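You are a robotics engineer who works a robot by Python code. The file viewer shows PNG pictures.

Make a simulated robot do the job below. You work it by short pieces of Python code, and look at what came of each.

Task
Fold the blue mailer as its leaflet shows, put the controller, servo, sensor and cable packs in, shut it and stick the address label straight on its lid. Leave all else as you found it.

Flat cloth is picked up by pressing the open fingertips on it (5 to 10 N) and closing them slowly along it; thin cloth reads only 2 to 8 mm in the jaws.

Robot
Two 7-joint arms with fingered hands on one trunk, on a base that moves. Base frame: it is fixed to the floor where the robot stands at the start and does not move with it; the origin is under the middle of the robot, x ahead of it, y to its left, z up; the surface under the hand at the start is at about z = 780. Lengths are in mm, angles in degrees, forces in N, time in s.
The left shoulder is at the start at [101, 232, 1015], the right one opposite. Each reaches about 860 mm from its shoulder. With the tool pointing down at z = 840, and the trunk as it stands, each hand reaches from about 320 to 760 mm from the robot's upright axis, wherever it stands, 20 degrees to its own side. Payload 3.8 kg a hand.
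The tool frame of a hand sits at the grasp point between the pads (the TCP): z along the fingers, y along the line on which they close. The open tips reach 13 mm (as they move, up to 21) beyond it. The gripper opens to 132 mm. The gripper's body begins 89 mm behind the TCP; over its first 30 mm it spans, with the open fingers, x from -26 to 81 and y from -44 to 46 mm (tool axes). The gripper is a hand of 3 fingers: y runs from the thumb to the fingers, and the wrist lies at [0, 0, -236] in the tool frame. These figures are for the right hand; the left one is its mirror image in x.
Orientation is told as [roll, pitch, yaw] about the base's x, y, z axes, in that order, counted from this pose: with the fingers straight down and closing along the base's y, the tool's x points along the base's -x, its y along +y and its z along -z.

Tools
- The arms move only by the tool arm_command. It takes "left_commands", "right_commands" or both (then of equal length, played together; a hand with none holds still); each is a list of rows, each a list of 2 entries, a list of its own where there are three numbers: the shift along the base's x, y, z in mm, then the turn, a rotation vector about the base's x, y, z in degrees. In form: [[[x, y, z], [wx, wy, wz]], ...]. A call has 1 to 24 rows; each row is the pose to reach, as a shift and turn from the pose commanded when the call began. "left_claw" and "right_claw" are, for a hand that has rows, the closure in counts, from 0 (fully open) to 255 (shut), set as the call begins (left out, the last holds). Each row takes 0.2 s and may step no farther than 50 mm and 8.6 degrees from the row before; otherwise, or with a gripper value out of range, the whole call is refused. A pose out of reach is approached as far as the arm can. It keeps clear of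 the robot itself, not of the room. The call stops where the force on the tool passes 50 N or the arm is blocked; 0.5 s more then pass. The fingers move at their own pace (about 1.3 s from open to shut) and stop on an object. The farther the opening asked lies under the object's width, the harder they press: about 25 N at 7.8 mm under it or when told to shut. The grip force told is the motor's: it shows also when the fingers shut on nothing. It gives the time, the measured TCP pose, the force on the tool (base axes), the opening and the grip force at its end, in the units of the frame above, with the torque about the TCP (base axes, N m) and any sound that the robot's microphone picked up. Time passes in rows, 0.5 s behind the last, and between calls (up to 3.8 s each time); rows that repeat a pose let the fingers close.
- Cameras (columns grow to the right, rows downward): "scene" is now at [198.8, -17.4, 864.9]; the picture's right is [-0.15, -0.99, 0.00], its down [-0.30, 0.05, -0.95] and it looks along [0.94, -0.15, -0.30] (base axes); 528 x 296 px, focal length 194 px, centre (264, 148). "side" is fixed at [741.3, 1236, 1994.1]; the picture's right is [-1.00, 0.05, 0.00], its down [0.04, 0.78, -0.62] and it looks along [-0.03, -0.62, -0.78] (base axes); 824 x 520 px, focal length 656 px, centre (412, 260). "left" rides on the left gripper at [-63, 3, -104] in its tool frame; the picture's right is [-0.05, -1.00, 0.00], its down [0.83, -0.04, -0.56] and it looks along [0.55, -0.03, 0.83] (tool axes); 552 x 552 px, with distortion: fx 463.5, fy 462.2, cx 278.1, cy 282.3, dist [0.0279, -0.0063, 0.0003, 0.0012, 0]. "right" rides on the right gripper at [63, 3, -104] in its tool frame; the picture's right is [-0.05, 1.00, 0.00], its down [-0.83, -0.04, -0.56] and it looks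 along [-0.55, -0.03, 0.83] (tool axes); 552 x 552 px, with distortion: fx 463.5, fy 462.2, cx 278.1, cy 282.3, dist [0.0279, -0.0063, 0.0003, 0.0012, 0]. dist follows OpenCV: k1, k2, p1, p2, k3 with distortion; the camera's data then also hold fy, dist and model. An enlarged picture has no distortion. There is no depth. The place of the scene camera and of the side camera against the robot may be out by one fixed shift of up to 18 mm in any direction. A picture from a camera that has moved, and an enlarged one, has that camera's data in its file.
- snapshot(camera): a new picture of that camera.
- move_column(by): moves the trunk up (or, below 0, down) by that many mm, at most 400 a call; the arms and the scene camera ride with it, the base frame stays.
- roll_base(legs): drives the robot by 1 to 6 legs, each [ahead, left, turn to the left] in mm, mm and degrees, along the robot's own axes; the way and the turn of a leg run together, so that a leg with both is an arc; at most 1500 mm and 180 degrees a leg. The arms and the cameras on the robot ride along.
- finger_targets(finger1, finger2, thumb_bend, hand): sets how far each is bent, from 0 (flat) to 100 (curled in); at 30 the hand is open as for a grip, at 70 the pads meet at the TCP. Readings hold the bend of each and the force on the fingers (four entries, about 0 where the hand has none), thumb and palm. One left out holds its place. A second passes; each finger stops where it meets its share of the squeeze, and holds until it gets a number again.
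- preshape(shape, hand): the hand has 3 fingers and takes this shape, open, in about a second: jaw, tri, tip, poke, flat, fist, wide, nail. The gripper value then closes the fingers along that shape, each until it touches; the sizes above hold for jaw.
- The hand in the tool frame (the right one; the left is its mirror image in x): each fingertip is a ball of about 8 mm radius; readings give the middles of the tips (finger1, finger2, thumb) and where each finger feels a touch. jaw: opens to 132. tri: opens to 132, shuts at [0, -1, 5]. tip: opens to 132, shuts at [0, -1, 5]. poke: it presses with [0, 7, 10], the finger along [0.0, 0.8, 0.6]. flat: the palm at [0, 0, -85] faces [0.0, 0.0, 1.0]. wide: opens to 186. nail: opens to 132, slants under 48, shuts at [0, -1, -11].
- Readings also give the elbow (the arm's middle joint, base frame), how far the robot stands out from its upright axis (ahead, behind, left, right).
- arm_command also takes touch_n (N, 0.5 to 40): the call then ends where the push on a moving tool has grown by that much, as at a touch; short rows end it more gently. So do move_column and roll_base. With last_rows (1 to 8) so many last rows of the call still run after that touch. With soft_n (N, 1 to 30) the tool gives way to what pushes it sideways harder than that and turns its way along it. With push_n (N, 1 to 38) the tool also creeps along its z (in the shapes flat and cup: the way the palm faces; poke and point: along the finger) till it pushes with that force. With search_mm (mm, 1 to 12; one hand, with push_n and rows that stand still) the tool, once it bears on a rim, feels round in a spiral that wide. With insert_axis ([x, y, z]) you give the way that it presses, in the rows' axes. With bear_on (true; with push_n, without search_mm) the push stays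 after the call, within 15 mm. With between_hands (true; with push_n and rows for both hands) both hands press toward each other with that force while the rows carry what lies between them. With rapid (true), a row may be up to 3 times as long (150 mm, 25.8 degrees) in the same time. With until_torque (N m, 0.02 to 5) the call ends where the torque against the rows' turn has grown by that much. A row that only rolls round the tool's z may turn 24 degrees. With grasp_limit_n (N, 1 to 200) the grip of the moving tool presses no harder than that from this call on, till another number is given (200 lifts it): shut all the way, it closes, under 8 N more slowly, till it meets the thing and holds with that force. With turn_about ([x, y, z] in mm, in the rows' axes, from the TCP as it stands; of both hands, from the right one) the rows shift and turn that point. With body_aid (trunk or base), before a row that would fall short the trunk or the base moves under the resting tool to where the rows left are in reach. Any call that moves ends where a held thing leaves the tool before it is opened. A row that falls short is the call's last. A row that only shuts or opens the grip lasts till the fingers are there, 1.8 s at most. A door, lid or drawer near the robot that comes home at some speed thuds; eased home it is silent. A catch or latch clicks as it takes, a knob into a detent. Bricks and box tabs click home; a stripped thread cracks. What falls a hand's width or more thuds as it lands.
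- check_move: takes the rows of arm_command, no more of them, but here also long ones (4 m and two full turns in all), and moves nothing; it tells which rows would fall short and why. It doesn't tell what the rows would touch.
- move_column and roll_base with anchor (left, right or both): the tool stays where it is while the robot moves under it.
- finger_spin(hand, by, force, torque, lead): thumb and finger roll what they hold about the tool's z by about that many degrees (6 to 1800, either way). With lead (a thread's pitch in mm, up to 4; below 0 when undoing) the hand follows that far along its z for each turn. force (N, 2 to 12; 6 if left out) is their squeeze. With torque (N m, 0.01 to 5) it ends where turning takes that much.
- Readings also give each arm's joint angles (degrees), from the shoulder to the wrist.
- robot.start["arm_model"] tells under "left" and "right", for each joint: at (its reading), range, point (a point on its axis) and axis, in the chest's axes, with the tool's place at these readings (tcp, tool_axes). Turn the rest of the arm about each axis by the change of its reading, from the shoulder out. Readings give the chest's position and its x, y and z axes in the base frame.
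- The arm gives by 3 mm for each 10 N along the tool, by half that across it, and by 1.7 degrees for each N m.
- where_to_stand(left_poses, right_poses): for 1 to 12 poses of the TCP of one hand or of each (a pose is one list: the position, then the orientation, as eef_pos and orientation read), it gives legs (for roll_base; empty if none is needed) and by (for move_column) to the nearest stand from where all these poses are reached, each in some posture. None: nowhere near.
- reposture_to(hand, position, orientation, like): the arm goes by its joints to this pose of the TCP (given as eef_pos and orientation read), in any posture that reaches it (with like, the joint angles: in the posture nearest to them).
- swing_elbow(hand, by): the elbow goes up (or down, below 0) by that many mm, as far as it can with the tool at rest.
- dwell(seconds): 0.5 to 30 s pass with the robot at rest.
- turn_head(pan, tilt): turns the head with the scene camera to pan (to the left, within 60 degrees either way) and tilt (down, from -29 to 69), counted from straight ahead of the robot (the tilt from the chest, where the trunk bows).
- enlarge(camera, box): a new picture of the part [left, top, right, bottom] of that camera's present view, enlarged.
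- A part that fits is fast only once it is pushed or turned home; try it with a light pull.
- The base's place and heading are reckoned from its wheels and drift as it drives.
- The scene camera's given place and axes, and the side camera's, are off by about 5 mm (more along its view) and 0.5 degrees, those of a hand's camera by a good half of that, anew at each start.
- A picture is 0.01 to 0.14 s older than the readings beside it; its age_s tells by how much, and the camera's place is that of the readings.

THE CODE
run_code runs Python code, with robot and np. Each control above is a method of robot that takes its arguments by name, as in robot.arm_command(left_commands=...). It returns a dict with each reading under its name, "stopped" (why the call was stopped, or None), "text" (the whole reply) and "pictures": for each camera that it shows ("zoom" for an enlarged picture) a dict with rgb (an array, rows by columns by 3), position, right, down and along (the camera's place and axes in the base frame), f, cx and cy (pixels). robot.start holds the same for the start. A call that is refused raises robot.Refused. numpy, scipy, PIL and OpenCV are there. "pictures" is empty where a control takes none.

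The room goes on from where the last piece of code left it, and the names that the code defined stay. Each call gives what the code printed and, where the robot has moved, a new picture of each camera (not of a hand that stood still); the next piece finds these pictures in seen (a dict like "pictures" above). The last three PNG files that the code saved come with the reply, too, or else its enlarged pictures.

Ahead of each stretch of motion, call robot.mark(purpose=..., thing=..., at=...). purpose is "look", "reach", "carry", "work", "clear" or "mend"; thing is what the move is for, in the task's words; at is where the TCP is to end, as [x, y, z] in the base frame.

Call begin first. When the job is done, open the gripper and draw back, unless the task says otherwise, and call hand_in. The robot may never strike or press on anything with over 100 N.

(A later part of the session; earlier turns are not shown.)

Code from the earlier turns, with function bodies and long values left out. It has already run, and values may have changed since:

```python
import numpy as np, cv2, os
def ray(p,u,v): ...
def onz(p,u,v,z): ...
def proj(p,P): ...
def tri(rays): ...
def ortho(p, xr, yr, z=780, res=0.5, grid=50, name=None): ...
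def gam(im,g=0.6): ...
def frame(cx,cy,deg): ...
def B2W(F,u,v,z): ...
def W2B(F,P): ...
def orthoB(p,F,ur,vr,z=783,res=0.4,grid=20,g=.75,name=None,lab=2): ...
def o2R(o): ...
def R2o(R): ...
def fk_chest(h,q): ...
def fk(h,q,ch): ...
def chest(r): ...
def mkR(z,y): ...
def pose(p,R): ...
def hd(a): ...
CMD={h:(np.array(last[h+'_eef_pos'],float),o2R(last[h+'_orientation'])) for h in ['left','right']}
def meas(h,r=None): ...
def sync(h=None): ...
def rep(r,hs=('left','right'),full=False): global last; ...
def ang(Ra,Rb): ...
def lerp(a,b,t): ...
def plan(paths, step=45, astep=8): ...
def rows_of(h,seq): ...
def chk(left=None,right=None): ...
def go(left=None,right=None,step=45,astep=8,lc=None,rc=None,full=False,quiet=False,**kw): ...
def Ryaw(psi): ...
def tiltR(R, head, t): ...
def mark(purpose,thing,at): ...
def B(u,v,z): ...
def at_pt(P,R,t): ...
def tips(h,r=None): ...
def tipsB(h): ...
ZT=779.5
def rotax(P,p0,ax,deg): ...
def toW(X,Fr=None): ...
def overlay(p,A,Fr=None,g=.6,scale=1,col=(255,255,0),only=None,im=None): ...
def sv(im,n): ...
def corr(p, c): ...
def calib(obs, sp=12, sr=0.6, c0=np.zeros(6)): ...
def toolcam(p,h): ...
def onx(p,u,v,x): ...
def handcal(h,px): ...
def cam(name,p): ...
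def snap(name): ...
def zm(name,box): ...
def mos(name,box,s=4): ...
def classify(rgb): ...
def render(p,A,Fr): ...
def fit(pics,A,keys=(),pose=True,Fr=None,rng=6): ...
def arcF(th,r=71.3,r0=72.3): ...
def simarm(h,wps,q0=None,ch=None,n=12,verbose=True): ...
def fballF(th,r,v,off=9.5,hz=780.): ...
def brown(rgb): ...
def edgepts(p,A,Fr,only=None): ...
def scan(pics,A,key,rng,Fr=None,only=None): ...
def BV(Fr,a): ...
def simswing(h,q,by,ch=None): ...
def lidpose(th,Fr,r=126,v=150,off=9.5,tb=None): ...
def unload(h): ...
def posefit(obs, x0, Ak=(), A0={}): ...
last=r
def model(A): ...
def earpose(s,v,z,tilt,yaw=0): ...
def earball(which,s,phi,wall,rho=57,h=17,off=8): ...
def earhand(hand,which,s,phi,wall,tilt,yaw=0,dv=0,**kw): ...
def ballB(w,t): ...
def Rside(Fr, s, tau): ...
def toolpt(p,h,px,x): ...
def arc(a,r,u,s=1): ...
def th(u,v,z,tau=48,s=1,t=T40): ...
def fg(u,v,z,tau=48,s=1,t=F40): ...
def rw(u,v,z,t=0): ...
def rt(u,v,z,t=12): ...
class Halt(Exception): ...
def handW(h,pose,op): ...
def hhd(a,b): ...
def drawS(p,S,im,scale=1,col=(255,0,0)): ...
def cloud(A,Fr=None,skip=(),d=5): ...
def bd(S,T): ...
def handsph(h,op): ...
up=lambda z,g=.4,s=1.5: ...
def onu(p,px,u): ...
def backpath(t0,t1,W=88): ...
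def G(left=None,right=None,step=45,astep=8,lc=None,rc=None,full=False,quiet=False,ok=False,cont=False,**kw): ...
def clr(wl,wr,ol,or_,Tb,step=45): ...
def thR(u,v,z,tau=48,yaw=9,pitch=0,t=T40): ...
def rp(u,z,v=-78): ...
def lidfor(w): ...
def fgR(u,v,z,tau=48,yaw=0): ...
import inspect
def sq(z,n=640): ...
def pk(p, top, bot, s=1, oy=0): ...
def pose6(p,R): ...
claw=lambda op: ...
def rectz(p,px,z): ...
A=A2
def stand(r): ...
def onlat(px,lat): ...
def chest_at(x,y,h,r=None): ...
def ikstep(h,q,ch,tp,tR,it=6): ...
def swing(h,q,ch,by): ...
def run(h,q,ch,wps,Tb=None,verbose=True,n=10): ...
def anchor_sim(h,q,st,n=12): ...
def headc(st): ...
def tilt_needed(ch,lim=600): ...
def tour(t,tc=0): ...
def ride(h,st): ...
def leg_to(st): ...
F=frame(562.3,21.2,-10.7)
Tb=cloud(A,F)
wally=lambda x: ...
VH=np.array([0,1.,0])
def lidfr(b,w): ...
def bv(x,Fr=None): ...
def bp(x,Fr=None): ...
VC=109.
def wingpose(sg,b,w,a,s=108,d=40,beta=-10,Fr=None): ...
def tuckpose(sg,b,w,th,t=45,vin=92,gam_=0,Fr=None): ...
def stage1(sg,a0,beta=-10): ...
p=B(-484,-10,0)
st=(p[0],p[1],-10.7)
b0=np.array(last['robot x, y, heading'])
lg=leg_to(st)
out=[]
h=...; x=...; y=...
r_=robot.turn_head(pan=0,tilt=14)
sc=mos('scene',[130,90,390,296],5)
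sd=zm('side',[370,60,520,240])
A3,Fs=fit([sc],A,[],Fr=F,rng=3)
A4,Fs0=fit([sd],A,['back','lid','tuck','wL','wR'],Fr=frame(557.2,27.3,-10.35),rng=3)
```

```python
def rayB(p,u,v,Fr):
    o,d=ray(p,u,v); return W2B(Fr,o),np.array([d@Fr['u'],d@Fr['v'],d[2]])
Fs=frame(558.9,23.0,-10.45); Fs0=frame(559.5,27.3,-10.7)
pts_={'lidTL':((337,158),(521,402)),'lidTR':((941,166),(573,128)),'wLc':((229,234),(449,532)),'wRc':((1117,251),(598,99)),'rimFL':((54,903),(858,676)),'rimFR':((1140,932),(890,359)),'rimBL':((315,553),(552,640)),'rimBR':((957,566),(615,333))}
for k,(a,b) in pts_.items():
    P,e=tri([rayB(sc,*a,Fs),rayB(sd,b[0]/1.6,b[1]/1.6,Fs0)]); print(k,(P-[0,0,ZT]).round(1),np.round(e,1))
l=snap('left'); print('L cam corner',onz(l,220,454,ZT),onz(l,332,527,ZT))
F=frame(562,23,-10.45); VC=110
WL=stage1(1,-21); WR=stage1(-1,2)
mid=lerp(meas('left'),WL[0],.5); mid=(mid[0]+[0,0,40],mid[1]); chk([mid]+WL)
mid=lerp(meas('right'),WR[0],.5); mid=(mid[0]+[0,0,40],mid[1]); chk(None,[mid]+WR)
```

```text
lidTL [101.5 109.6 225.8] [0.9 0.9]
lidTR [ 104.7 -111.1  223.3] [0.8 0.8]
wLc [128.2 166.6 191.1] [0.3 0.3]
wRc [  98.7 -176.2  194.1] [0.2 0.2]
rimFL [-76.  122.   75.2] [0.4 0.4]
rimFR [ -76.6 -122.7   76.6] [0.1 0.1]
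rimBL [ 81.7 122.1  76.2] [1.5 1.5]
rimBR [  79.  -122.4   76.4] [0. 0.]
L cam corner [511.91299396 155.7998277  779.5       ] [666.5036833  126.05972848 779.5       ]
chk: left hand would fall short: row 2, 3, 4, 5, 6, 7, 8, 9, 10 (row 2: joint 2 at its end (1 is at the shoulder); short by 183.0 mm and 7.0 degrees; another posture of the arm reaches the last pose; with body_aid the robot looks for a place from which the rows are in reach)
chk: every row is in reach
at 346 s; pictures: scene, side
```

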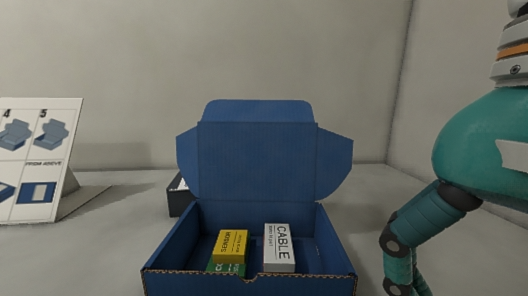

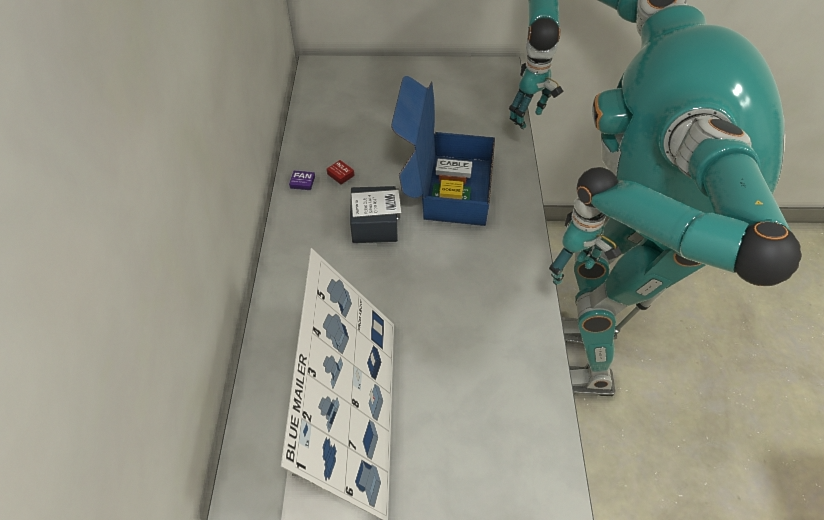

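```python
A.update(back=84,lid=-1.4,wL=-27,wR=0,tuck=-43); F=frame(563,22.5,-10.6); Tb=cloud(A,F)
ch=chest(last); qL=np.array(last['left_joint angles'])
def stage1(sg,a0,beta=-10,w0=82.6):
    W=[wingpose(sg,84,w0,a0,s=165,beta=beta),wingpose(sg,84,w0,a0,beta=beta)]
    W+=[wingpose(sg,84,w0,a,beta=beta) for a in(30,65,97)]+[wingpose(sg,b,w,97,beta=beta) for b,w in((87,97),(90,114),(90,132))]+[wingpose(sg,90,132,90,s=146,d=44,beta=beta)]
    return W
WL=stage1(1,-27); WR=stage1(-1,0)
for tgt,psi in(((500,330,1010),95),((560,280,1025),80)):
    q=ikstep('left',np.array([95,70,-70,115,-100,90,70.]),ch,np.array(tgt,float),Ryaw(psi),30)
    e=fk('left',q,ch)[2][3]; q=swing('left',q,ch,1235-e[2]); print('q',q.round(),fk('left',q,ch)[2][3].round())
    for t in np.linspace(0,1,7):
        p,R,pts,_=fk('left',qL+(q-qL)*t,ch); print('   ',p.round(),R[:,2].round(2),'el',pts[3].round())
    run('left',q,ch,WL)
qLt=q
```

```text
q [ 88.  94. -59. 127. -74.  91.  18.] [ 355.  591. 1234.]
    [380. 417. 929.] [-0. -0. -1.] el [ 202.  644. 1245.]
    [399. 408. 928.] [ 0.   -0.05 -1.  ] el [ 213.  649. 1216.]
    [419. 391. 930.] [-0.  -0.1 -1. ] el [ 236.  648. 1192.]
    [441. 371. 937.] [-0.02 -0.12 -0.99] el [ 268.  641. 1180.]
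    [463. 351. 953.] [-0.03 -0.11 -0.99] el [ 304.  627. 1182.]
    [483. 336. 977.] [-0.02 -0.07 -1.  ] el [ 335.  610. 1201.]
    [ 500.  330. 1010.] [-0. -0. -1.] el [ 355.  591. 1234.]
[ 712.  141. 1022.] wall 834 err 0.0 forearm 999 q [108.  36. -71.  51. -92. 105.  10.] el [ 502.  308. 1214.]
[705. 143. 965.] wall 836 err 0.0 forearm 999 q [103.  37. -72.  57. -93. 101.  14.] el [ 505.  323. 1184.]
[668. 150. 970.] wall 844 err 0.0 forearm 999 q [102.  37. -71.  57. -87. 108.  71.] el [ 506.  322. 1182.]
[649. 137. 972.] wall 846 err 0.0 forearm 999 q [102.  36. -69.  57. -82. 109. 108.] el [ 506.  323. 1178.]
[641. 116. 973.] wall 848 err 0.0 forearm 999 q [101.  37. -68.  57. -79. 106. 141.] el [ 506.  325. 1175.]
[610. 122. 963.] wall 860 err 0.0 forearm 999 q [ 97.  49. -67.  89. -86.  95. 158.] el [ 498.  396. 1175.]
[577. 128. 943.] wall 927 err 0.0 forearm 999 q [  82.   51.  -53.  114. -109.   98.  172.] el [ 483.  434. 1110.]
[555. 133. 914.] wall 954 err 0.0 forearm 999 q [  61.   43.  -44.  132. -142.  107.  172.] el [ 443.  438. 1004.]
[528. 143. 939.] wall 957 err 0.0 forearm 999 q [  65.   44.  -44.  138. -137.  114.  171.] el [ 452.  435. 1019.]
q [ 99.  80. -67. 113. -76.  94.   3.] [ 415.  540. 1235.]
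    [380. 417. 929.] [-0. -0. -1.] el [ 202.  644. 1245.]
    [410. 418. 928.] [ 0.02 -0.07 -1.  ] el [ 205.  652. 1207.]
    [442. 401. 926.] [ 0.02 -0.16 -0.99] el [ 230.  652. 1168.]
    [474. 367. 930.] [-0.01 -0.22 -0.98] el [ 277.  639. 1142.]
    [505. 328. 946.] [-0.05 -0.22 -0.97] el [ 334.  614. 1143.]
    [533. 295. 977.] [-0.05 -0.14 -0.99] el [ 385.  578. 1175.]
    [ 560.  280. 1025.] [-0. -0. -1.] el [ 415.  540. 1235.]
[ 712.  141. 1022.] wall 834 err 0.0 forearm 999 q [111.  36. -77.  51. -87. 103.  10.] el [ 501.  308. 1225.]
[705. 143. 965.] wall 836 err 0.0 forearm 999 q [106.  38. -78.  57. -88.  98.  14.] el [ 505.  323. 1197.]
[668. 150. 970.] wall 844 err 0.0 forearm 999 q [106.  37. -79.  57. -81. 105.  71.] el [ 505.  322. 1197.]
[649. 137. 972.] wall 846 err 0.0 forearm 999 q [105.  38. -78.  57. -76. 105. 107.] el [ 505.  323. 1196.]
[641. 116. 973.] wall 848 err 0.0 forearm 999 q [105.  38. -78.  57. -71. 102. 140.] el [ 505.  325. 1195.]
[610. 122. 963.] wall 860 err 0.0 forearm 999 q [104.  51. -77.  89. -80.  88. 157.] el [ 496.  396. 1207.]
[577. 128. 943.] wall 927 err 0.0 forearm 999 q [  76.   46.  -44.  114. -114.  105.  169.] el [ 478.  423. 1073.]
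[555. 133. 914.] wall 950 err 0.0 forearm 999 q [  61.   43.  -44.  132. -142.  107.  172.] el [ 442.  438. 1002.]
[528. 143. 939.] wall 957 err 0.0 forearm 999 q [  64.   43.  -43.  138. -137.  114.  170.] el [ 452.  434. 1017.]
at 346 s; pictures: none, as the robot has not moved
```

```python
FL=np.diag([-1.,-1,1])
def wp(sg,b,w,a,s=108,d=40,beta=None,Fr=None):
    if beta is None: beta=-3 if sg>0 else -10
    p,R=wingpose(sg,b,w,a,s,d,beta,Fr); return (p,R@FL) if sg>0 else (p,R)
def seq1(sg,a0,w0=82.6): return [(84,w0,a0,165),(84,w0,a0,108)]+[(84,w0,a,108) for a in(5 if sg>0 else 18,30,50,70,97)]+[(86,97,97,108),(88,114,97,108),(90,134,97,108)]
q=ikstep('left',np.array([99,80,-67,113,-76,94,-150.]),ch,np.array([560,280,1025.]),Ryaw(-75),30); q=swing('left',q,ch,1235-fk('left',q,ch)[2][3][2]); qLt=q; print(q.round())
WL=[wp(1,*x) for x in seq1(1,-18)]; WR=[wp(-1,*x) for x in seq1(-1,0)]
run('left',q,ch,WL+[wp(1,90,134,90,s=140,d=44,beta=-10)])
mid=lerp(meas('right'),WR[0],.5); midR=(mid[0]+[0,0,40],mid[1])
run('right',np.array(last['right_joint angles']),ch,[midR]+WR+[wp(-1,90,134,90,s=142,d=46,beta=-14)])
for x,y,a,b_ in zip(seq1(1,-18),seq1(-1,0),WL,WR):
    A_=dict(A,back=x[0],lid=x[1]-x[0],wL=x[2],wR=y[2]); T_=cloud(A_,F,skip=('wL','wR'),d=7)
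    op=36 if x[2]<0 else 3
    hl,hr=handW('left',a,op),handW('right',b_,op); hc=headc(last['robot x, y, heading'])
    print(x,'L',round(bd(hl,T_)),'R',round(bd(hr,T_)),'hh',round(hhd(hl,hr)),'head',[round((np.linalg.norm(S[:,:3]-hc,axis=1)-S[:,3]-70).min()) for S in(hl,hr)])
```

```text
[  99.   80.  -68.  113.  -76.   93. -152.]
[ 707.  145. 1022.] wall 843 err 0.0 forearm 999 q [ 110.   38.  -76.   49.  -82.  103. -164.] el [ 501.  317. 1222.]
[700. 147. 966.] wall 845 err 0.0 forearm 999 q [ 104.   39.  -77.   55.  -83.   98. -160.] el [ 505.  334. 1194.]
[685. 152. 968.] wall 861 err 0.0 forearm 999 q [ 104.   42.  -77.   60.  -81.   98. -135.] el [ 504.  347. 1197.]
[668. 151. 970.] wall 874 err 0.0 forearm 999 q [ 104.   43.  -77.   65.  -79.   98. -107.] el [ 503.  356. 1200.]
[656. 144. 971.] wall 882 err 0.0 forearm 999 q [105.  44. -78.  67. -77.  98. -85.] el [ 502.  359. 1203.]
[647. 134. 972.] wall 883 err 0.0 forearm 999 q [105.  44. -79.  69. -75.  97. -63.] el [ 502.  357. 1205.]
[641. 116. 973.] wall 875 err 0.0 forearm 999 q [106.  43. -80.  69. -73.  95. -35.] el [ 502.  349. 1209.]
[610. 122. 963.] wall 882 err 0.0 forearm 999 q [106.  53. -81.  96. -84.  83. -18.] el [ 491.  407. 1221.]
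[579. 128. 943.] wall 936 err 0.0 forearm 999 q [ 104.   59.  -84.  120. -106.   76.    4.] el [ 481.  438. 1220.]
[552. 133. 910.] wall 959 err 0.0 forearm 999 q [  98.   56.  -92.  137. -142.   85.   27.] el [ 487.  435. 1179.]
[529. 142. 930.] wall 960 err 0.0 forearm 999 q [ 103.   59.  -90.  139. -128.   83.   19.] el [ 481.  442. 1210.]
[ 508. -123. 1004.] wall 123 err 0.0 forearm 999 q [106.  57. -74. 106.  98. -98. 165.] el [ 346. -338. 1230.]
[ 641. -144. 1024.] wall 185 err 98.0 forearm 999 q [ 117.   17. -144.    2.  152. -115.  172.] el [ 421. -137. 1203.]
[ 634. -143.  967.] wall 382 err 115.7 forearm 999 q [ 113.   15. -144.    2.  153. -115.  172.] el [ 422. -138. 1177.]
[ 622. -139.  969.] wall 359 err 181.5 forearm 999 q [ 111.   19. -144.    2.  153. -115.  172.] el [ 422. -161. 1175.]
[ 615. -134.  970.] wall 348 err 228.2 forearm 999 q [ 110.   21. -144.    2.  153. -115.  172.] el [ 421. -172. 1172.]
[ 606. -124.  971.] wall 335 err 306.7 forearm 999 q [ 109.   23. -144.    2.  153. -115.  172.] el [ 419. -185. 1166.]
[ 601. -112.  972.] wall 314 err 399.2 forearm 999 q [ 107.   26. -144.    2.  153. -115.  172.] el [ 415. -206. 1162.]
[602. -93. 973.] wall 286 err 525.5 forearm 999 q [ 105.   31. -144.    2.  153. -115.  172.] el [ 408. -233. 1156.]
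[572. -88. 963.] wall 286 err 529.8 forearm 999 q [ 103.   31. -136.    2.  153. -115.  172.] el [ 408. -233. 1147.]
[541. -82. 943.] wall 285 err 525.5 forearm 999 q [ 100.   31. -127.    2.  153. -115.  172.] el [ 406. -234. 1132.]
[514. -77. 910.] wall 285 err 520.1 forearm 999 q [ 100.   31. -117.    2.  164. -115.  172.] el [ 408. -231. 1135.]
[485. -76. 931.] wall 287 err 500.3 forearm 999 q [ 100.   31. -121.    2.  164. -115.  172.] el [ 407. -232. 1134.]
(84, 82.6, -18, 165) L 12 R 31 hh 123 head [349, 319]
(84, 82.6, -18, 108) L 7 R 19 hh 123 head [339, 309]
(84, 82.6, 5, 108) L 20 R 21 hh 124 head [325, 309]
(84, 82.6, 30, 108) L 17 R 20 hh 135 head [308, 301]
(84, 82.6, 50, 108) L 13 R 17 hh 152 head [301, 292]
(84, 82.6, 70, 108) L 12 R 16 hh 141 head [301, 292]
(84, 82.6, 97, 108) L 19 R 4 hh 106 head [296, 278]
(86, 97, 97, 108) L 19 R 4 hh 106 head [240, 212]
(88, 114, 97, 108) L 19 R 4 hh 106 head [173, 142]
(90, 134, 97, 108) L 19 R 4 hh 106 head [77, 93]
at 346 s; pictures: none, as the robot has not moved
```

```python
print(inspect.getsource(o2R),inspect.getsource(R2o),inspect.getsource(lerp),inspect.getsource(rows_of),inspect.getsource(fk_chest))
print(meas('right'),CMD['right'],WR[0],midR)
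```

```text
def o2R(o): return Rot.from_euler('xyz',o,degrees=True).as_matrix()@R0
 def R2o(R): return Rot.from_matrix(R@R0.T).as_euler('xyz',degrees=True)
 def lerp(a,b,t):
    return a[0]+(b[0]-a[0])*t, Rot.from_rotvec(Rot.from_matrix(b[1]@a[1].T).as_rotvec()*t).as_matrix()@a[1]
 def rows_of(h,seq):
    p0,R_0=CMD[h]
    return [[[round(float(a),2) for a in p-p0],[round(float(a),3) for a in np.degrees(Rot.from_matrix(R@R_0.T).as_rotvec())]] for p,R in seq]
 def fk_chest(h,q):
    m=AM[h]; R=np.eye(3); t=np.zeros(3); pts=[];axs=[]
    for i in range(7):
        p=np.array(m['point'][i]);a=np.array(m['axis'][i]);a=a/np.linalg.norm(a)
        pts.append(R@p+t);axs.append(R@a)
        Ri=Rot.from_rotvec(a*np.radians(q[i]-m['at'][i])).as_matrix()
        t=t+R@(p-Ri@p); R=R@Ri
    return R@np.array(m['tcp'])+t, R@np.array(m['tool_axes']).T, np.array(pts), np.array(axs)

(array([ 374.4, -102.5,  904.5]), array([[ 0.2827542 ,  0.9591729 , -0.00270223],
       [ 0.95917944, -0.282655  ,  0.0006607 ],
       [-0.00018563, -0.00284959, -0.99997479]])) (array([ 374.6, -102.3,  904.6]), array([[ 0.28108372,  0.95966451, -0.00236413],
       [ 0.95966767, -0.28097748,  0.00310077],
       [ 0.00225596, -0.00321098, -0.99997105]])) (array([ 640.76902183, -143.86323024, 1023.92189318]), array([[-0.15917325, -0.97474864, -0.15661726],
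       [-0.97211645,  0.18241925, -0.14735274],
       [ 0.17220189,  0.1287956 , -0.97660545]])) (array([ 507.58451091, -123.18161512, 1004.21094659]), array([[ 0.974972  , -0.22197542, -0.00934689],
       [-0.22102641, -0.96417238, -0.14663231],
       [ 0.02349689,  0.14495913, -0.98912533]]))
at 346 s; pictures: none, as the robot has not moved
```

```python
R0=np.diag([-1.,1,-1]); sync()
print(ang(meas('right')[1],fk('right',np.array(last['right_joint angles']),chest(last))[1]),ang(meas('left')[1],fk('left',np.array(last['left_joint angles']),chest(last))[1]))
l=snap('left'); print('L cam corner',onz(l,220,454,ZT),onz(l,332,527,ZT))
ch=chest(last)
q=ikstep('left',np.array([99,80,-67,113,-76,94,-150.]),ch,np.array([560,280,1025.]),Ryaw(-120),30); q=swing('left',q,ch,1235-fk('left',q,ch)[2][3][2]); qLt=q; print(q.round())
for t in np.linspace(0,1,7):
    p_,R_,pts,_=fk('left',qL+(q-qL)*t,ch); print('   ',p_.round(),R_[:,2].round(2),'el',pts[3].round())
run('left',q,ch,WL+[wp(1,90,134,90,s=140,d=44,beta=-10)]); print(R2o(WL[0][1]),R2o(WR[0][1]))
mid=lerp(meas('right'),WR[0],.5); midR=(mid[0]+[0,0,40],mid[1])
run('right',np.array(last['right_joint angles']),ch,[midR]+WR+[wp(-1,90,134,90,s=142,d=46,beta=-14)])
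chk(None,[midR]+WR); clr(None,[midR,WR[0]],60,36,Tb)
```

```text
0.2206555496141268 0.05240506117400074
L cam corner [513.11986664 154.85368727 779.5       ] [667.70895884 125.11389531 779.5       ]
[  98.   80.  -66.  113.  -76.   94. -144.]
    [380. 417. 929.] [-0. -0. -1.] el [ 202.  644. 1245.]
    [410. 419. 929.] [ 0.02 -0.07 -1.  ] el [ 204.  652. 1207.]
    [442. 401. 927.] [ 0.02 -0.15 -0.99] el [ 230.  652. 1168.]
    [475. 368. 931.] [-0.01 -0.21 -0.98] el [ 276.  639. 1142.]
    [505. 329. 947.] [-0.05 -0.22 -0.98] el [ 333.  614. 1142.]
    [534. 296. 977.] [-0.05 -0.14 -0.99] el [ 385.  579. 1174.]
    [ 560.  280. 1025.] [ 0.  0. -1.] el [ 415.  540. 1233.]
[ 707.  145. 1022.] wall 843 err 0.0 forearm 999 q [ 109.   38.  -74.   49.  -83.  104. -163.] el [ 502.  317. 1219.]
[700. 147. 966.] wall 845 err 0.0 forearm 999 q [ 104.   39.  -75.   55.  -84.   98. -160.] el [ 505.  334. 1191.]
[685. 152. 968.] wall 861 err 0.0 forearm 999 q [ 103.   41.  -75.   60.  -83.   99. -134.] el [ 504.  347. 1193.]
[668. 151. 970.] wall 874 err 0.0 forearm 999 q [ 103.   43.  -75.   65.  -80.   99. -106.] el [ 503.  357. 1196.]
[656. 144. 971.] wall 883 err 0.0 forearm 999 q [104.  44. -76.  67. -79.  99. -84.] el [ 503.  359. 1198.]
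[647. 134. 972.] wall 883 err 0.0 forearm 999 q [104.  44. -76.  69. -77.  98. -63.] el [ 503.  358. 1200.]
[641. 116. 973.] wall 875 err 0.0 forearm 999 q [105.  42. -77.  68. -75.  96. -34.] el [ 503.  349. 1203.]
[610. 122. 963.] wall 883 err 0.0 forearm 999 q [104.  53. -78.  96. -86.  85. -18.] el [ 492.  407. 1212.]
[579. 128. 943.] wall 937 err 0.0 forearm 999 q [ 102.   59.  -81.  120. -107.   78.    3.] el [ 482.  440. 1210.]
[552. 133. 910.] wall 963 err 0.0 forearm 999 q [  95.   56.  -89.  137. -142.   87.   26.] el [ 486.  438. 1169.]
[529. 142. 930.] wall 963 err 0.0 forearm 999 q [ 100.   59.  -87.  139. -128.   85.   17.] el [ 481.  445. 1200.]
[  -7.03646104    0.696423   -118.82726969] [ 7.51286264  9.91586635 80.70097147]
[ 508. -123. 1004.] wall 122 err 0.0 forearm 999 q [ 101.   57.  -68.  100.  104. -100.  -47.] el [ 345. -344. 1210.]
[ 641. -144. 1024.] wall 179 err 0.0 forearm 999 q [ 109.   35.  -73.   51.   92. -109. -141.] el [ 406. -228. 1217.]
[ 634. -143.  967.] wall 275 err 0.0 forearm 999 q [ 104.   36.  -74.   57.   91. -104. -138.] el [ 404. -244. 1187.]
[ 622. -139.  969.] wall 275 err 0.0 forearm 999 q [ 104.   36.  -73.   57.   93. -106. -119.] el [ 404. -244. 1186.]
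[ 615. -134.  970.] wall 275 err 0.0 forearm 999 q [ 103.   36.  -73.   57.   94. -107. -107.] el [ 404. -244. 1185.]
[ 606. -124.  971.] wall 275 err 0.0 forearm 999 q [ 103.   36.  -72.   57.   97. -108.  -86.] el [ 404. -244. 1184.]
[ 601. -112.  972.] wall 274 err 0.0 forearm 999 q [ 103.   36.  -71.   57.  100. -108.  -65.] el [ 404. -245. 1182.]
[602. -93. 973.] wall 273 err 0.0 forearm 999 q [ 102.   36.  -71.   57.  103. -105.  -38.] el [ 404. -246. 1180.]
[572. -88. 963.] wall 208 err 0.0 forearm 999 q [ 99.  48. -70.  88.  96. -93. -21.] el [ 374. -309. 1184.]
[541. -82. 943.] wall 172 err 0.0 forearm 999 q [ 96.  55. -72. 114.  79. -84.  -3.] el [ 349. -343. 1181.]
[514. -77. 910.] wall 163 err 0.0 forearm 999 q [ 91.  55. -80. 133.  47. -87.  18.] el [ 343. -351. 1151.]
[485. -76. 931.] wall 164 err 0.0 forearm 999 q [ 95.  56. -78. 137.  57. -90.  13.] el [ 344. -350. 1173.]
chk: every row is in reach
[(399, 138, 63), (411, 138, 64), (422, 138, 69), (425, 138, 77), (426, 138, 87), (429, 138, 98), (433, 138, 109), (438, 138, 120), (443, 138, 108), (448, 138, 90), (453, 138, 74), (459, 138, 59), (466, 138, 46), (474, 138, 35), (483, 138, 26), (493, 138, 22), (503, 138, 26), (515, 138, 31)]
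at 346 s; pictures: scene, side
```

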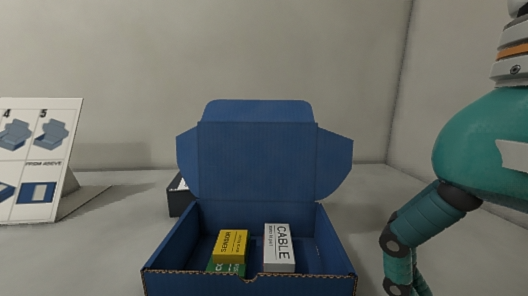

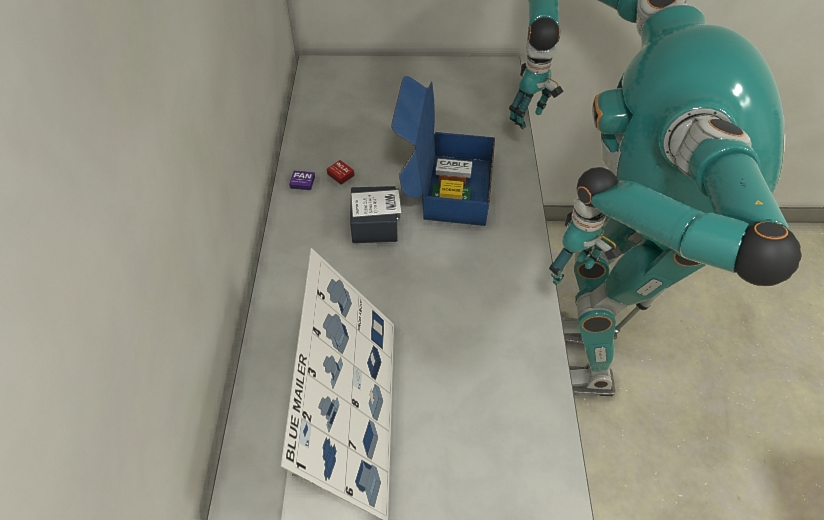

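```python
def wp(sg,b,w,a,s=107,d=42,beta=None,Fr=None):
    if beta is None: beta=-3 if sg>0 else -7
    p,R=wingpose(sg,b,w,a,s,d,beta,Fr); return (p,R@FL) if sg>0 else (p,R)
F=frame(564,22,-10.7); Tb=cloud(A,F)
hl=wp(1,84,82.6,-20,s=168); hr=wp(-1,84,82.6,0,s=160)
mark('reach','left lid wing',wp(1,84,82.6,-20)[0])
r_=robot.reposture_to(hand='left',position=[560,280,1025],orientation=[0,0,-120],like=[float(x) for x in qLt]); rep(r_,full=True); sync()
ml=lerp(meas('left'),hl,.6); ml=(ml[0]+[0,20,15],ml[1]); mid=lerp(meas('right'),hr,.55); midR=(mid[0]+[0,-10,45],mid[1])
c_=clr([ml,hl],[midR,hr],45,45,Tb); print(chk([ml,hl],[midR,hr]))
```

```text
stops so far: 1, the hardest at 53 N
L p [558.6, 282.1, 1025.7] o [-0.1, 0.1, -119.9] F [0.4, -0.8, 0.0] M [0.0, 0.02, 0.04] open 63.6 ff [0.1, 0.0, 0.0, 0.0, 0.0, 0.0] d [ 179.8 -135.    95.5]
   tips [[-12.3, 41.1, 4.9], [11.4, 40.0, 4.8], [-0.4, -41.0, 3.6]] bend [51.0, 51.0, 51.0] q [98.1, 80.1, -66.3, 112.6, -76.0, 94.2, -143.6] elbow [413.0, 541.1, 1234.0]
R p [374.3, -102.5, 904.8] o [-0.1, 0.1, -53.0] F [-0.8, -0.3, 0.3] M [0.0, -0.01, 0.0] open 53.1 ff [0.0, 0.0, 0.1, 0.0, 0.1, 0.0] d [-0.1  0.   0.3]
   tips [[12.0, 34.4, 4.4], [-12.1, 34.3, 5.1], [-0.1, -36.0, 4.4]] bend [54.0, 54.0, 54.0] q [90.5, 66.1, -74.1, 137.5, 87.3, -83.6, 44.3] elbow [301.4, -391.1, 1175.4]
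[(284, 149, 61), (280, 139, 63), (275, 130, 68), (270, 121, 77), (263, 112, 87), (256, 103, 98), (250, 96, 108), (244, 88, 119), (238, 82, 109), (233, 75, 95), (223, 65, 78), (212, 55, 62), (199, 46, 48), (185, 39, 35), (171, 31, 25), (158, 22, 22), (146, 16, 26), (134, 14, 31)]
chk: every row is in reach
True
at 352 s; pictures: scene, left, side
```

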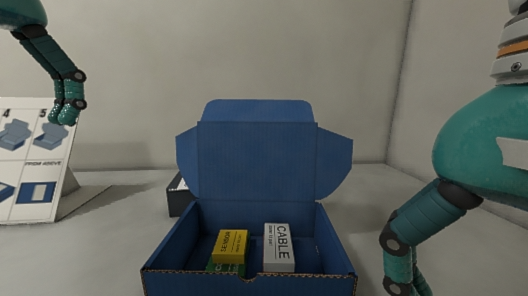

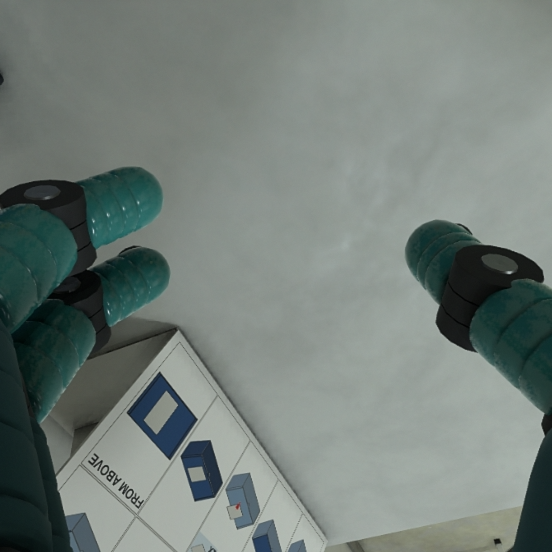

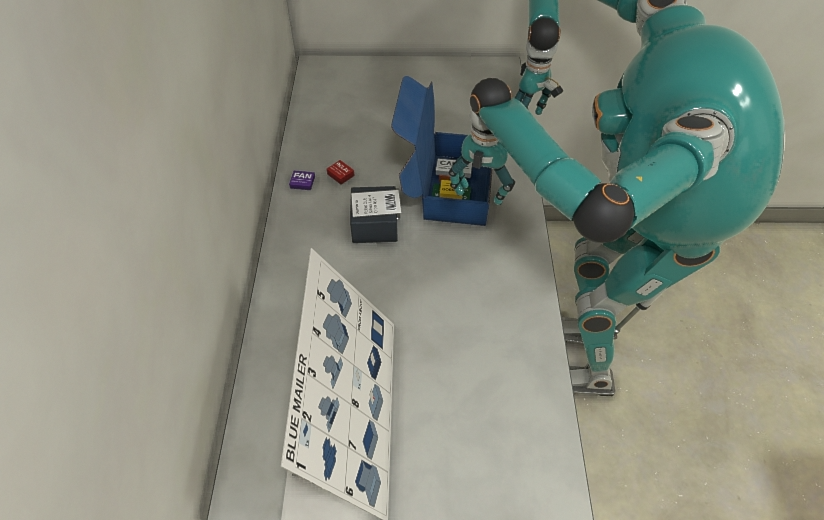

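```python
mark('reach','lid wings',wp(-1,84,82.6,0)[0])
G(left=[ml,hl],right=[midR,hr],lc=claw(34),rc=claw(34),step=45,astep=8.4,full=True)
l=snap('left');r=snap('right');sc=zm('scene',[130,40,400,260]);sd=zm('side',[350,40,540,240])
sv(np.hstack([overlay(l,A,F,scale=1.4),overlay(r,A,F,scale=1.4)]),'a.png')
sv(up(sc,.55,2.5),'b.png')
```

```text
left joints allow a turn about the tool's z of: [0.0, -340.0] | right joints allow a turn about the tool's z of: [310.0, -30.0] | stops so far: 1, the hardest at 53 N
L p [711.1, 143.0, 1023.2] o [-6.8, 0.1, -121.1] F [0.6, -0.1, -0.3] M [-0.03, 0.04, 0.0] open 34.1 ff [0.1, 0.0, 0.0, 0.0, 0.0, 0.0] d [ 0.1 -2.6 -1.9]
   tips [[-11.6, 24.6, 4.8], [11.3, 25.4, 5.2], [-0.6, -26.0, 4.2]] bend [60.0, 60.0, 60.0] q [109.1, 36.1, -73.0, 45.6, -84.2, 104.3, -167.3] elbow [502.3, 308.7, 1218.8]
R p [639.8, -144.7, 1018.1] o [7.8, 7.1, 80.3] F [0.1, -0.8, 0.0] M [0.0, -0.02, -0.01] open 33.6 ff [0.0, 0.0, 0.0, 0.0, 0.1, 0.1] d [-0.6  1.9 -0.9]
   tips [[12.0, 24.6, 4.7], [-12.8, 25.5, 6.0], [0.1, -26.2, 3.4]] bend [60.0, 60.0, 59.0] q [108.6, 36.3, -73.3, 51.1, 94.4, -107.0, -141.8] elbow [401.6, -234.9, 1215.3]
at 356 s; pictures: scene, right, left, side, a.png, b.png
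```

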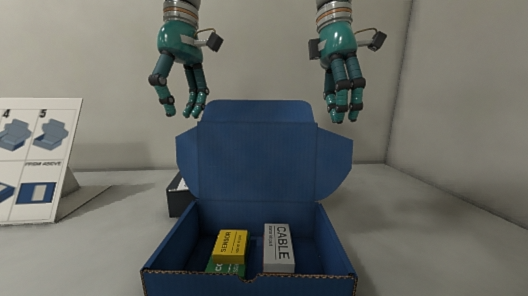

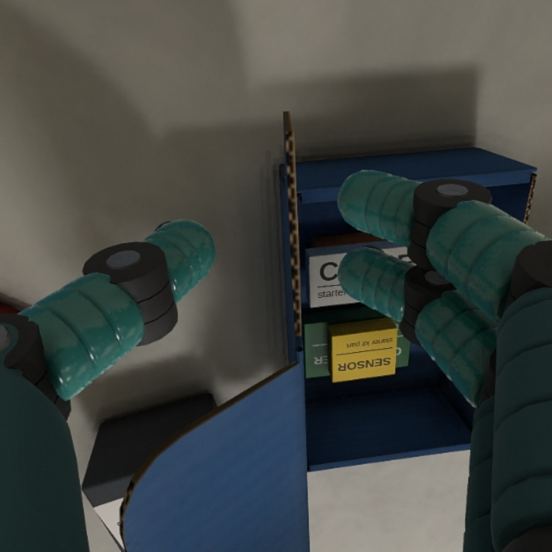

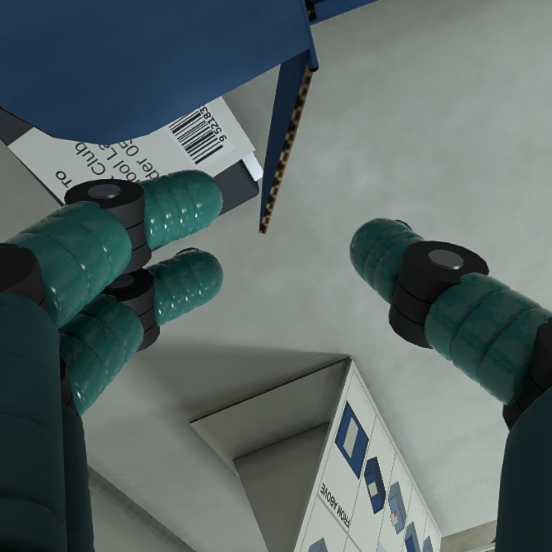

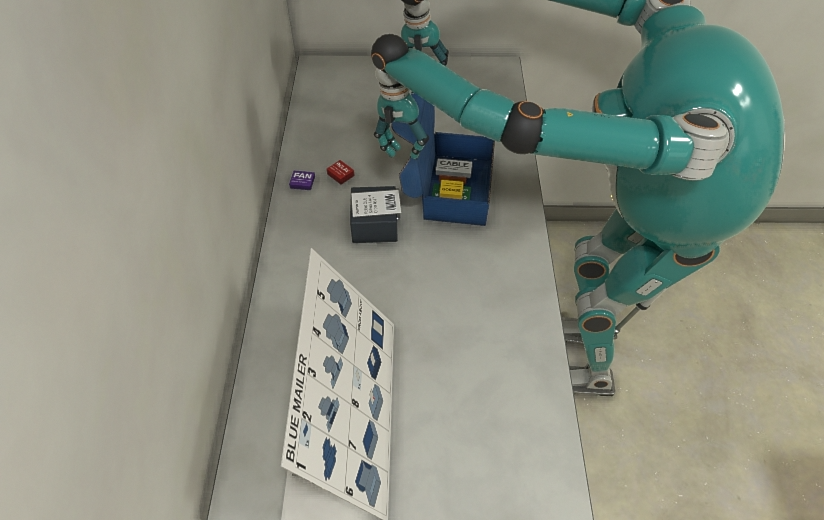

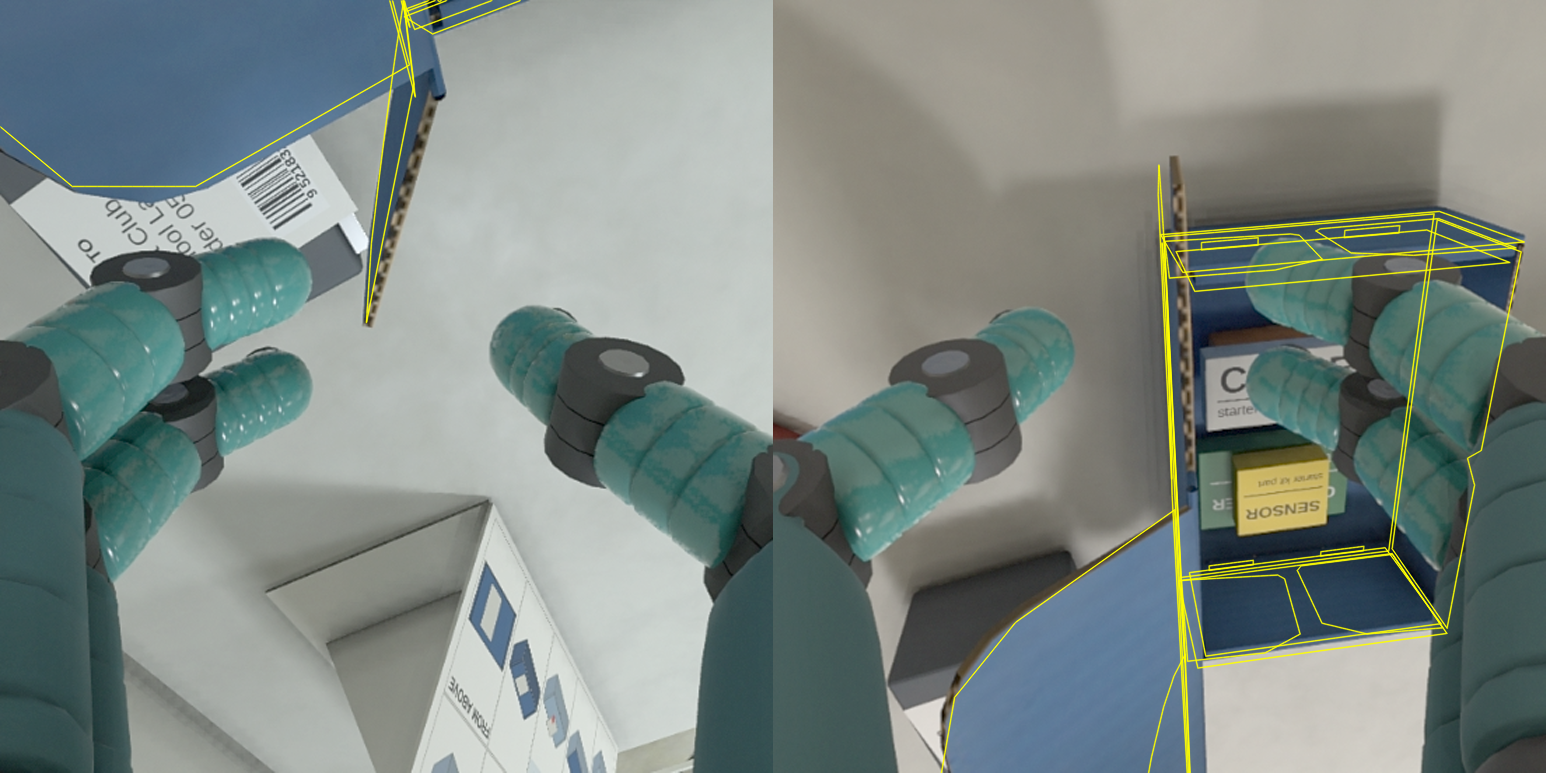

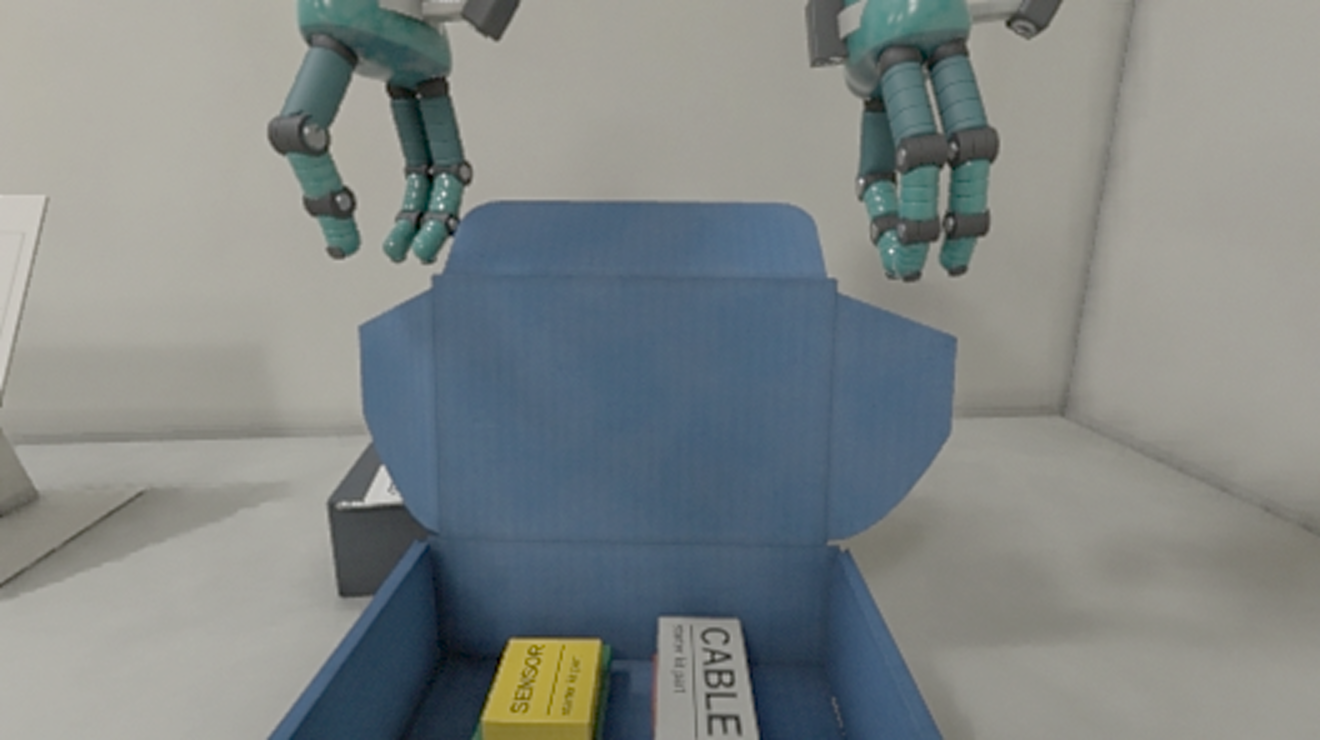

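```python
zl=zm('left',[230,20,380,250]); zr=zm('right',[230,90,370,390])
sv(np.hstack([up(zl,.55,1.3),up(zr,.55,1.3)]),'a.png')
for n,p_,px,z_ in(('R corner',r,(286.5,112),193.7),('R crease top',r,(298,336),216.5),('R lidcorner',r,(299,350),224),('L corner',l,(263,233),190.5),('L crease top',l,(310,69),216.5),('L lidcorner',l,(315,68),224),('rim FR',r,(537,168),77),('rim BR',r,(280,166),77)):
    print(n,(W2B(F,onz(p_,*px,ZT+z_))-[0,0,ZT]).round(1))
M=model(A); print((M['wR'][-2:]-[0,0,ZT]).round(1),(M['wL'][-2:]-[0,0,ZT]).round(1))
sc2=mos('scene',[150,0,400,160],4)
for h in('left','right'):
    uv=proj(sc2,tips(h)); print(h,uv.round())
im=np.ascontiguousarray(gam(sc2['rgb'],.55))
for h in('left','right'):
    for u_,v_ in proj(sc2,tips(h)): cv2.circle(im,(int(u_),int(v_)),15,(255,255,0),1)
sv(im,'b.png')
```

```text
R corner [  96.3 -182.2  193.7]
R crease top [  98.7 -111.1  216.5]
R lidcorner [  99.6 -110.5  224. ]
L corner [129.3 167.  190.5]
L crease top [100.2 111.5 216.5]
L lidcorner [ 99.9 110.  224. ]
rim FR [ -78.3 -124.3   77. ]
rim BR [  84.8 -139.1   77. ]
[[ 100.4 -174.   193.4]
 [ 103.4 -109.   216.2]] [[129.5 166.2 189.6]
 [103.2 108.3 216.2]]
left [[188. 455.]
 [154. 455.]
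 [ 92. 447.]]
right [[807. 465.]
 [749. 475.]
 [739. 471.]]
at 356 s; pictures: a.png, b.png
```

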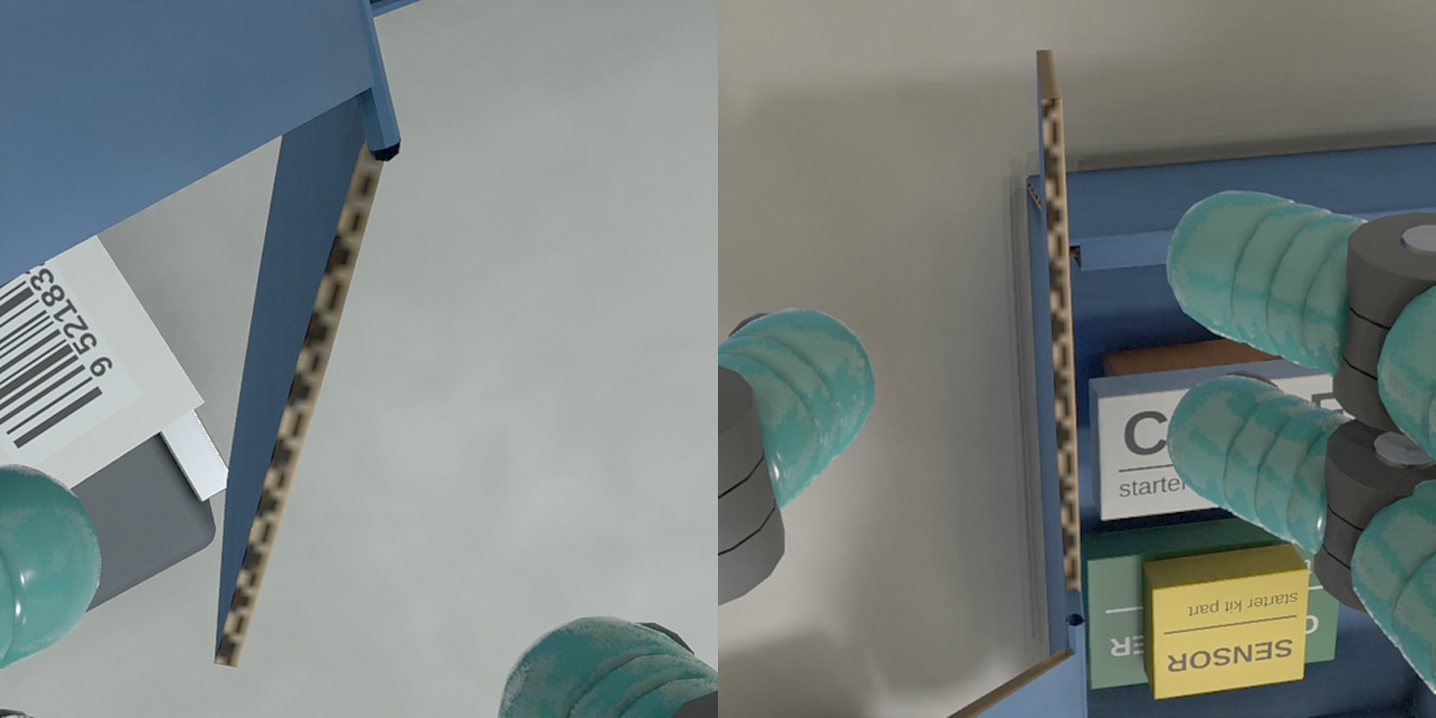

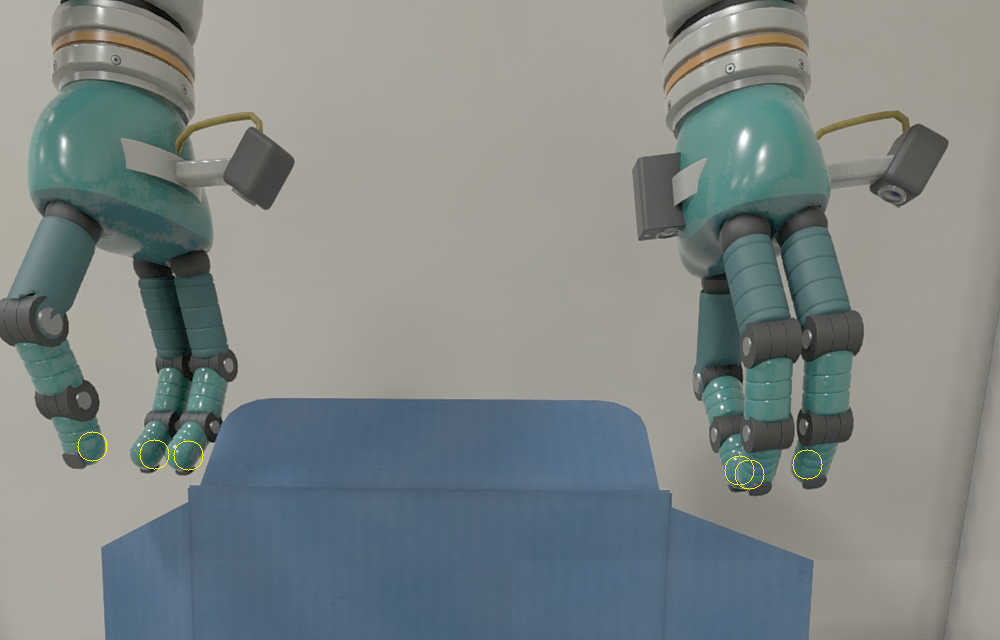

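```python
VC=111; W0=84.0; A.update(lid=0,wL=-30,wR=1); Tb=cloud(A,F)
dL=meas('left')[0]-CMD['left'][0]; dR=meas('right')[0]-CMD['right'][0]
def off(pose,d): return (pose[0]-d,pose[1])
wl=[off(wp(1,84,W0,-22,s=s_),dL) for s_ in(145,107)]; wr=[off(wp(-1,84,W0,0,s=s_),dR) for s_ in(142,107)]
clr(wl,wr,34,34,Tb,step=12)
G(left=wl,right=wr,step=[24,19],full=True)
print((meas('left')[0]-wp(1,84,W0,-22)[0]).round(1),(meas('right')[0]-wp(-1,84,W0,0)[0]).round(1))
```

```text
[(138, 14, 20), (141, 13, 17), (142, 10, 14), (142, 7, 14), (142, 5, 14), (142, 5, 14)]
left joints allow a turn about the tool's z of: [0.0, -340.0] | right joints allow a turn about the tool's z of: [310.0, -30.0] | stops so far: 1, the hardest at 53 N
L p [702.4, 149.5, 966.2] o [-5.7, 0.9, -123.0] F [-0.2, 0.6, 0.3] M [-0.01, 0.01, 0.02] open 34.1 ff [0.0, 0.0, 0.1, 0.0, 0.0, 0.1] d [ 0.4 -0.8 -0.9]
   tips [[-11.6, 24.6, 4.8], [11.3, 25.4, 5.2], [-0.6, -26.0, 4.2]] bend [60.0, 60.0, 60.0] q [103.2, 40.3, -73.5, 57.6, -86.0, 97.9, -163.3] elbow [505.6, 340.5, 1188.1]
R p [632.7, -147.0, 967.6] o [6.2, 7.2, 80.2] F [0.1, -0.1, 0.1] M [0.0, 0.0, 0.03] open 33.6 ff [0.1, 0.1, 0.0, 0.1, 0.0, 0.0] d [ 1.2  0.7 -0.1]
   tips [[12.0, 24.6, 4.7], [-12.8, 25.5, 6.0], [0.1, -26.2, 3.4]] bend [60.0, 60.0, 59.0] q [104.2, 39.5, -75.2, 60.3, 93.6, -100.6, -136.9] elbow [398.5, -260.7, 1191.5]
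[0.3 1.8 1. ] [ 1.8 -1.2  0.8]
at 357 s; pictures: scene, right, left, side
```

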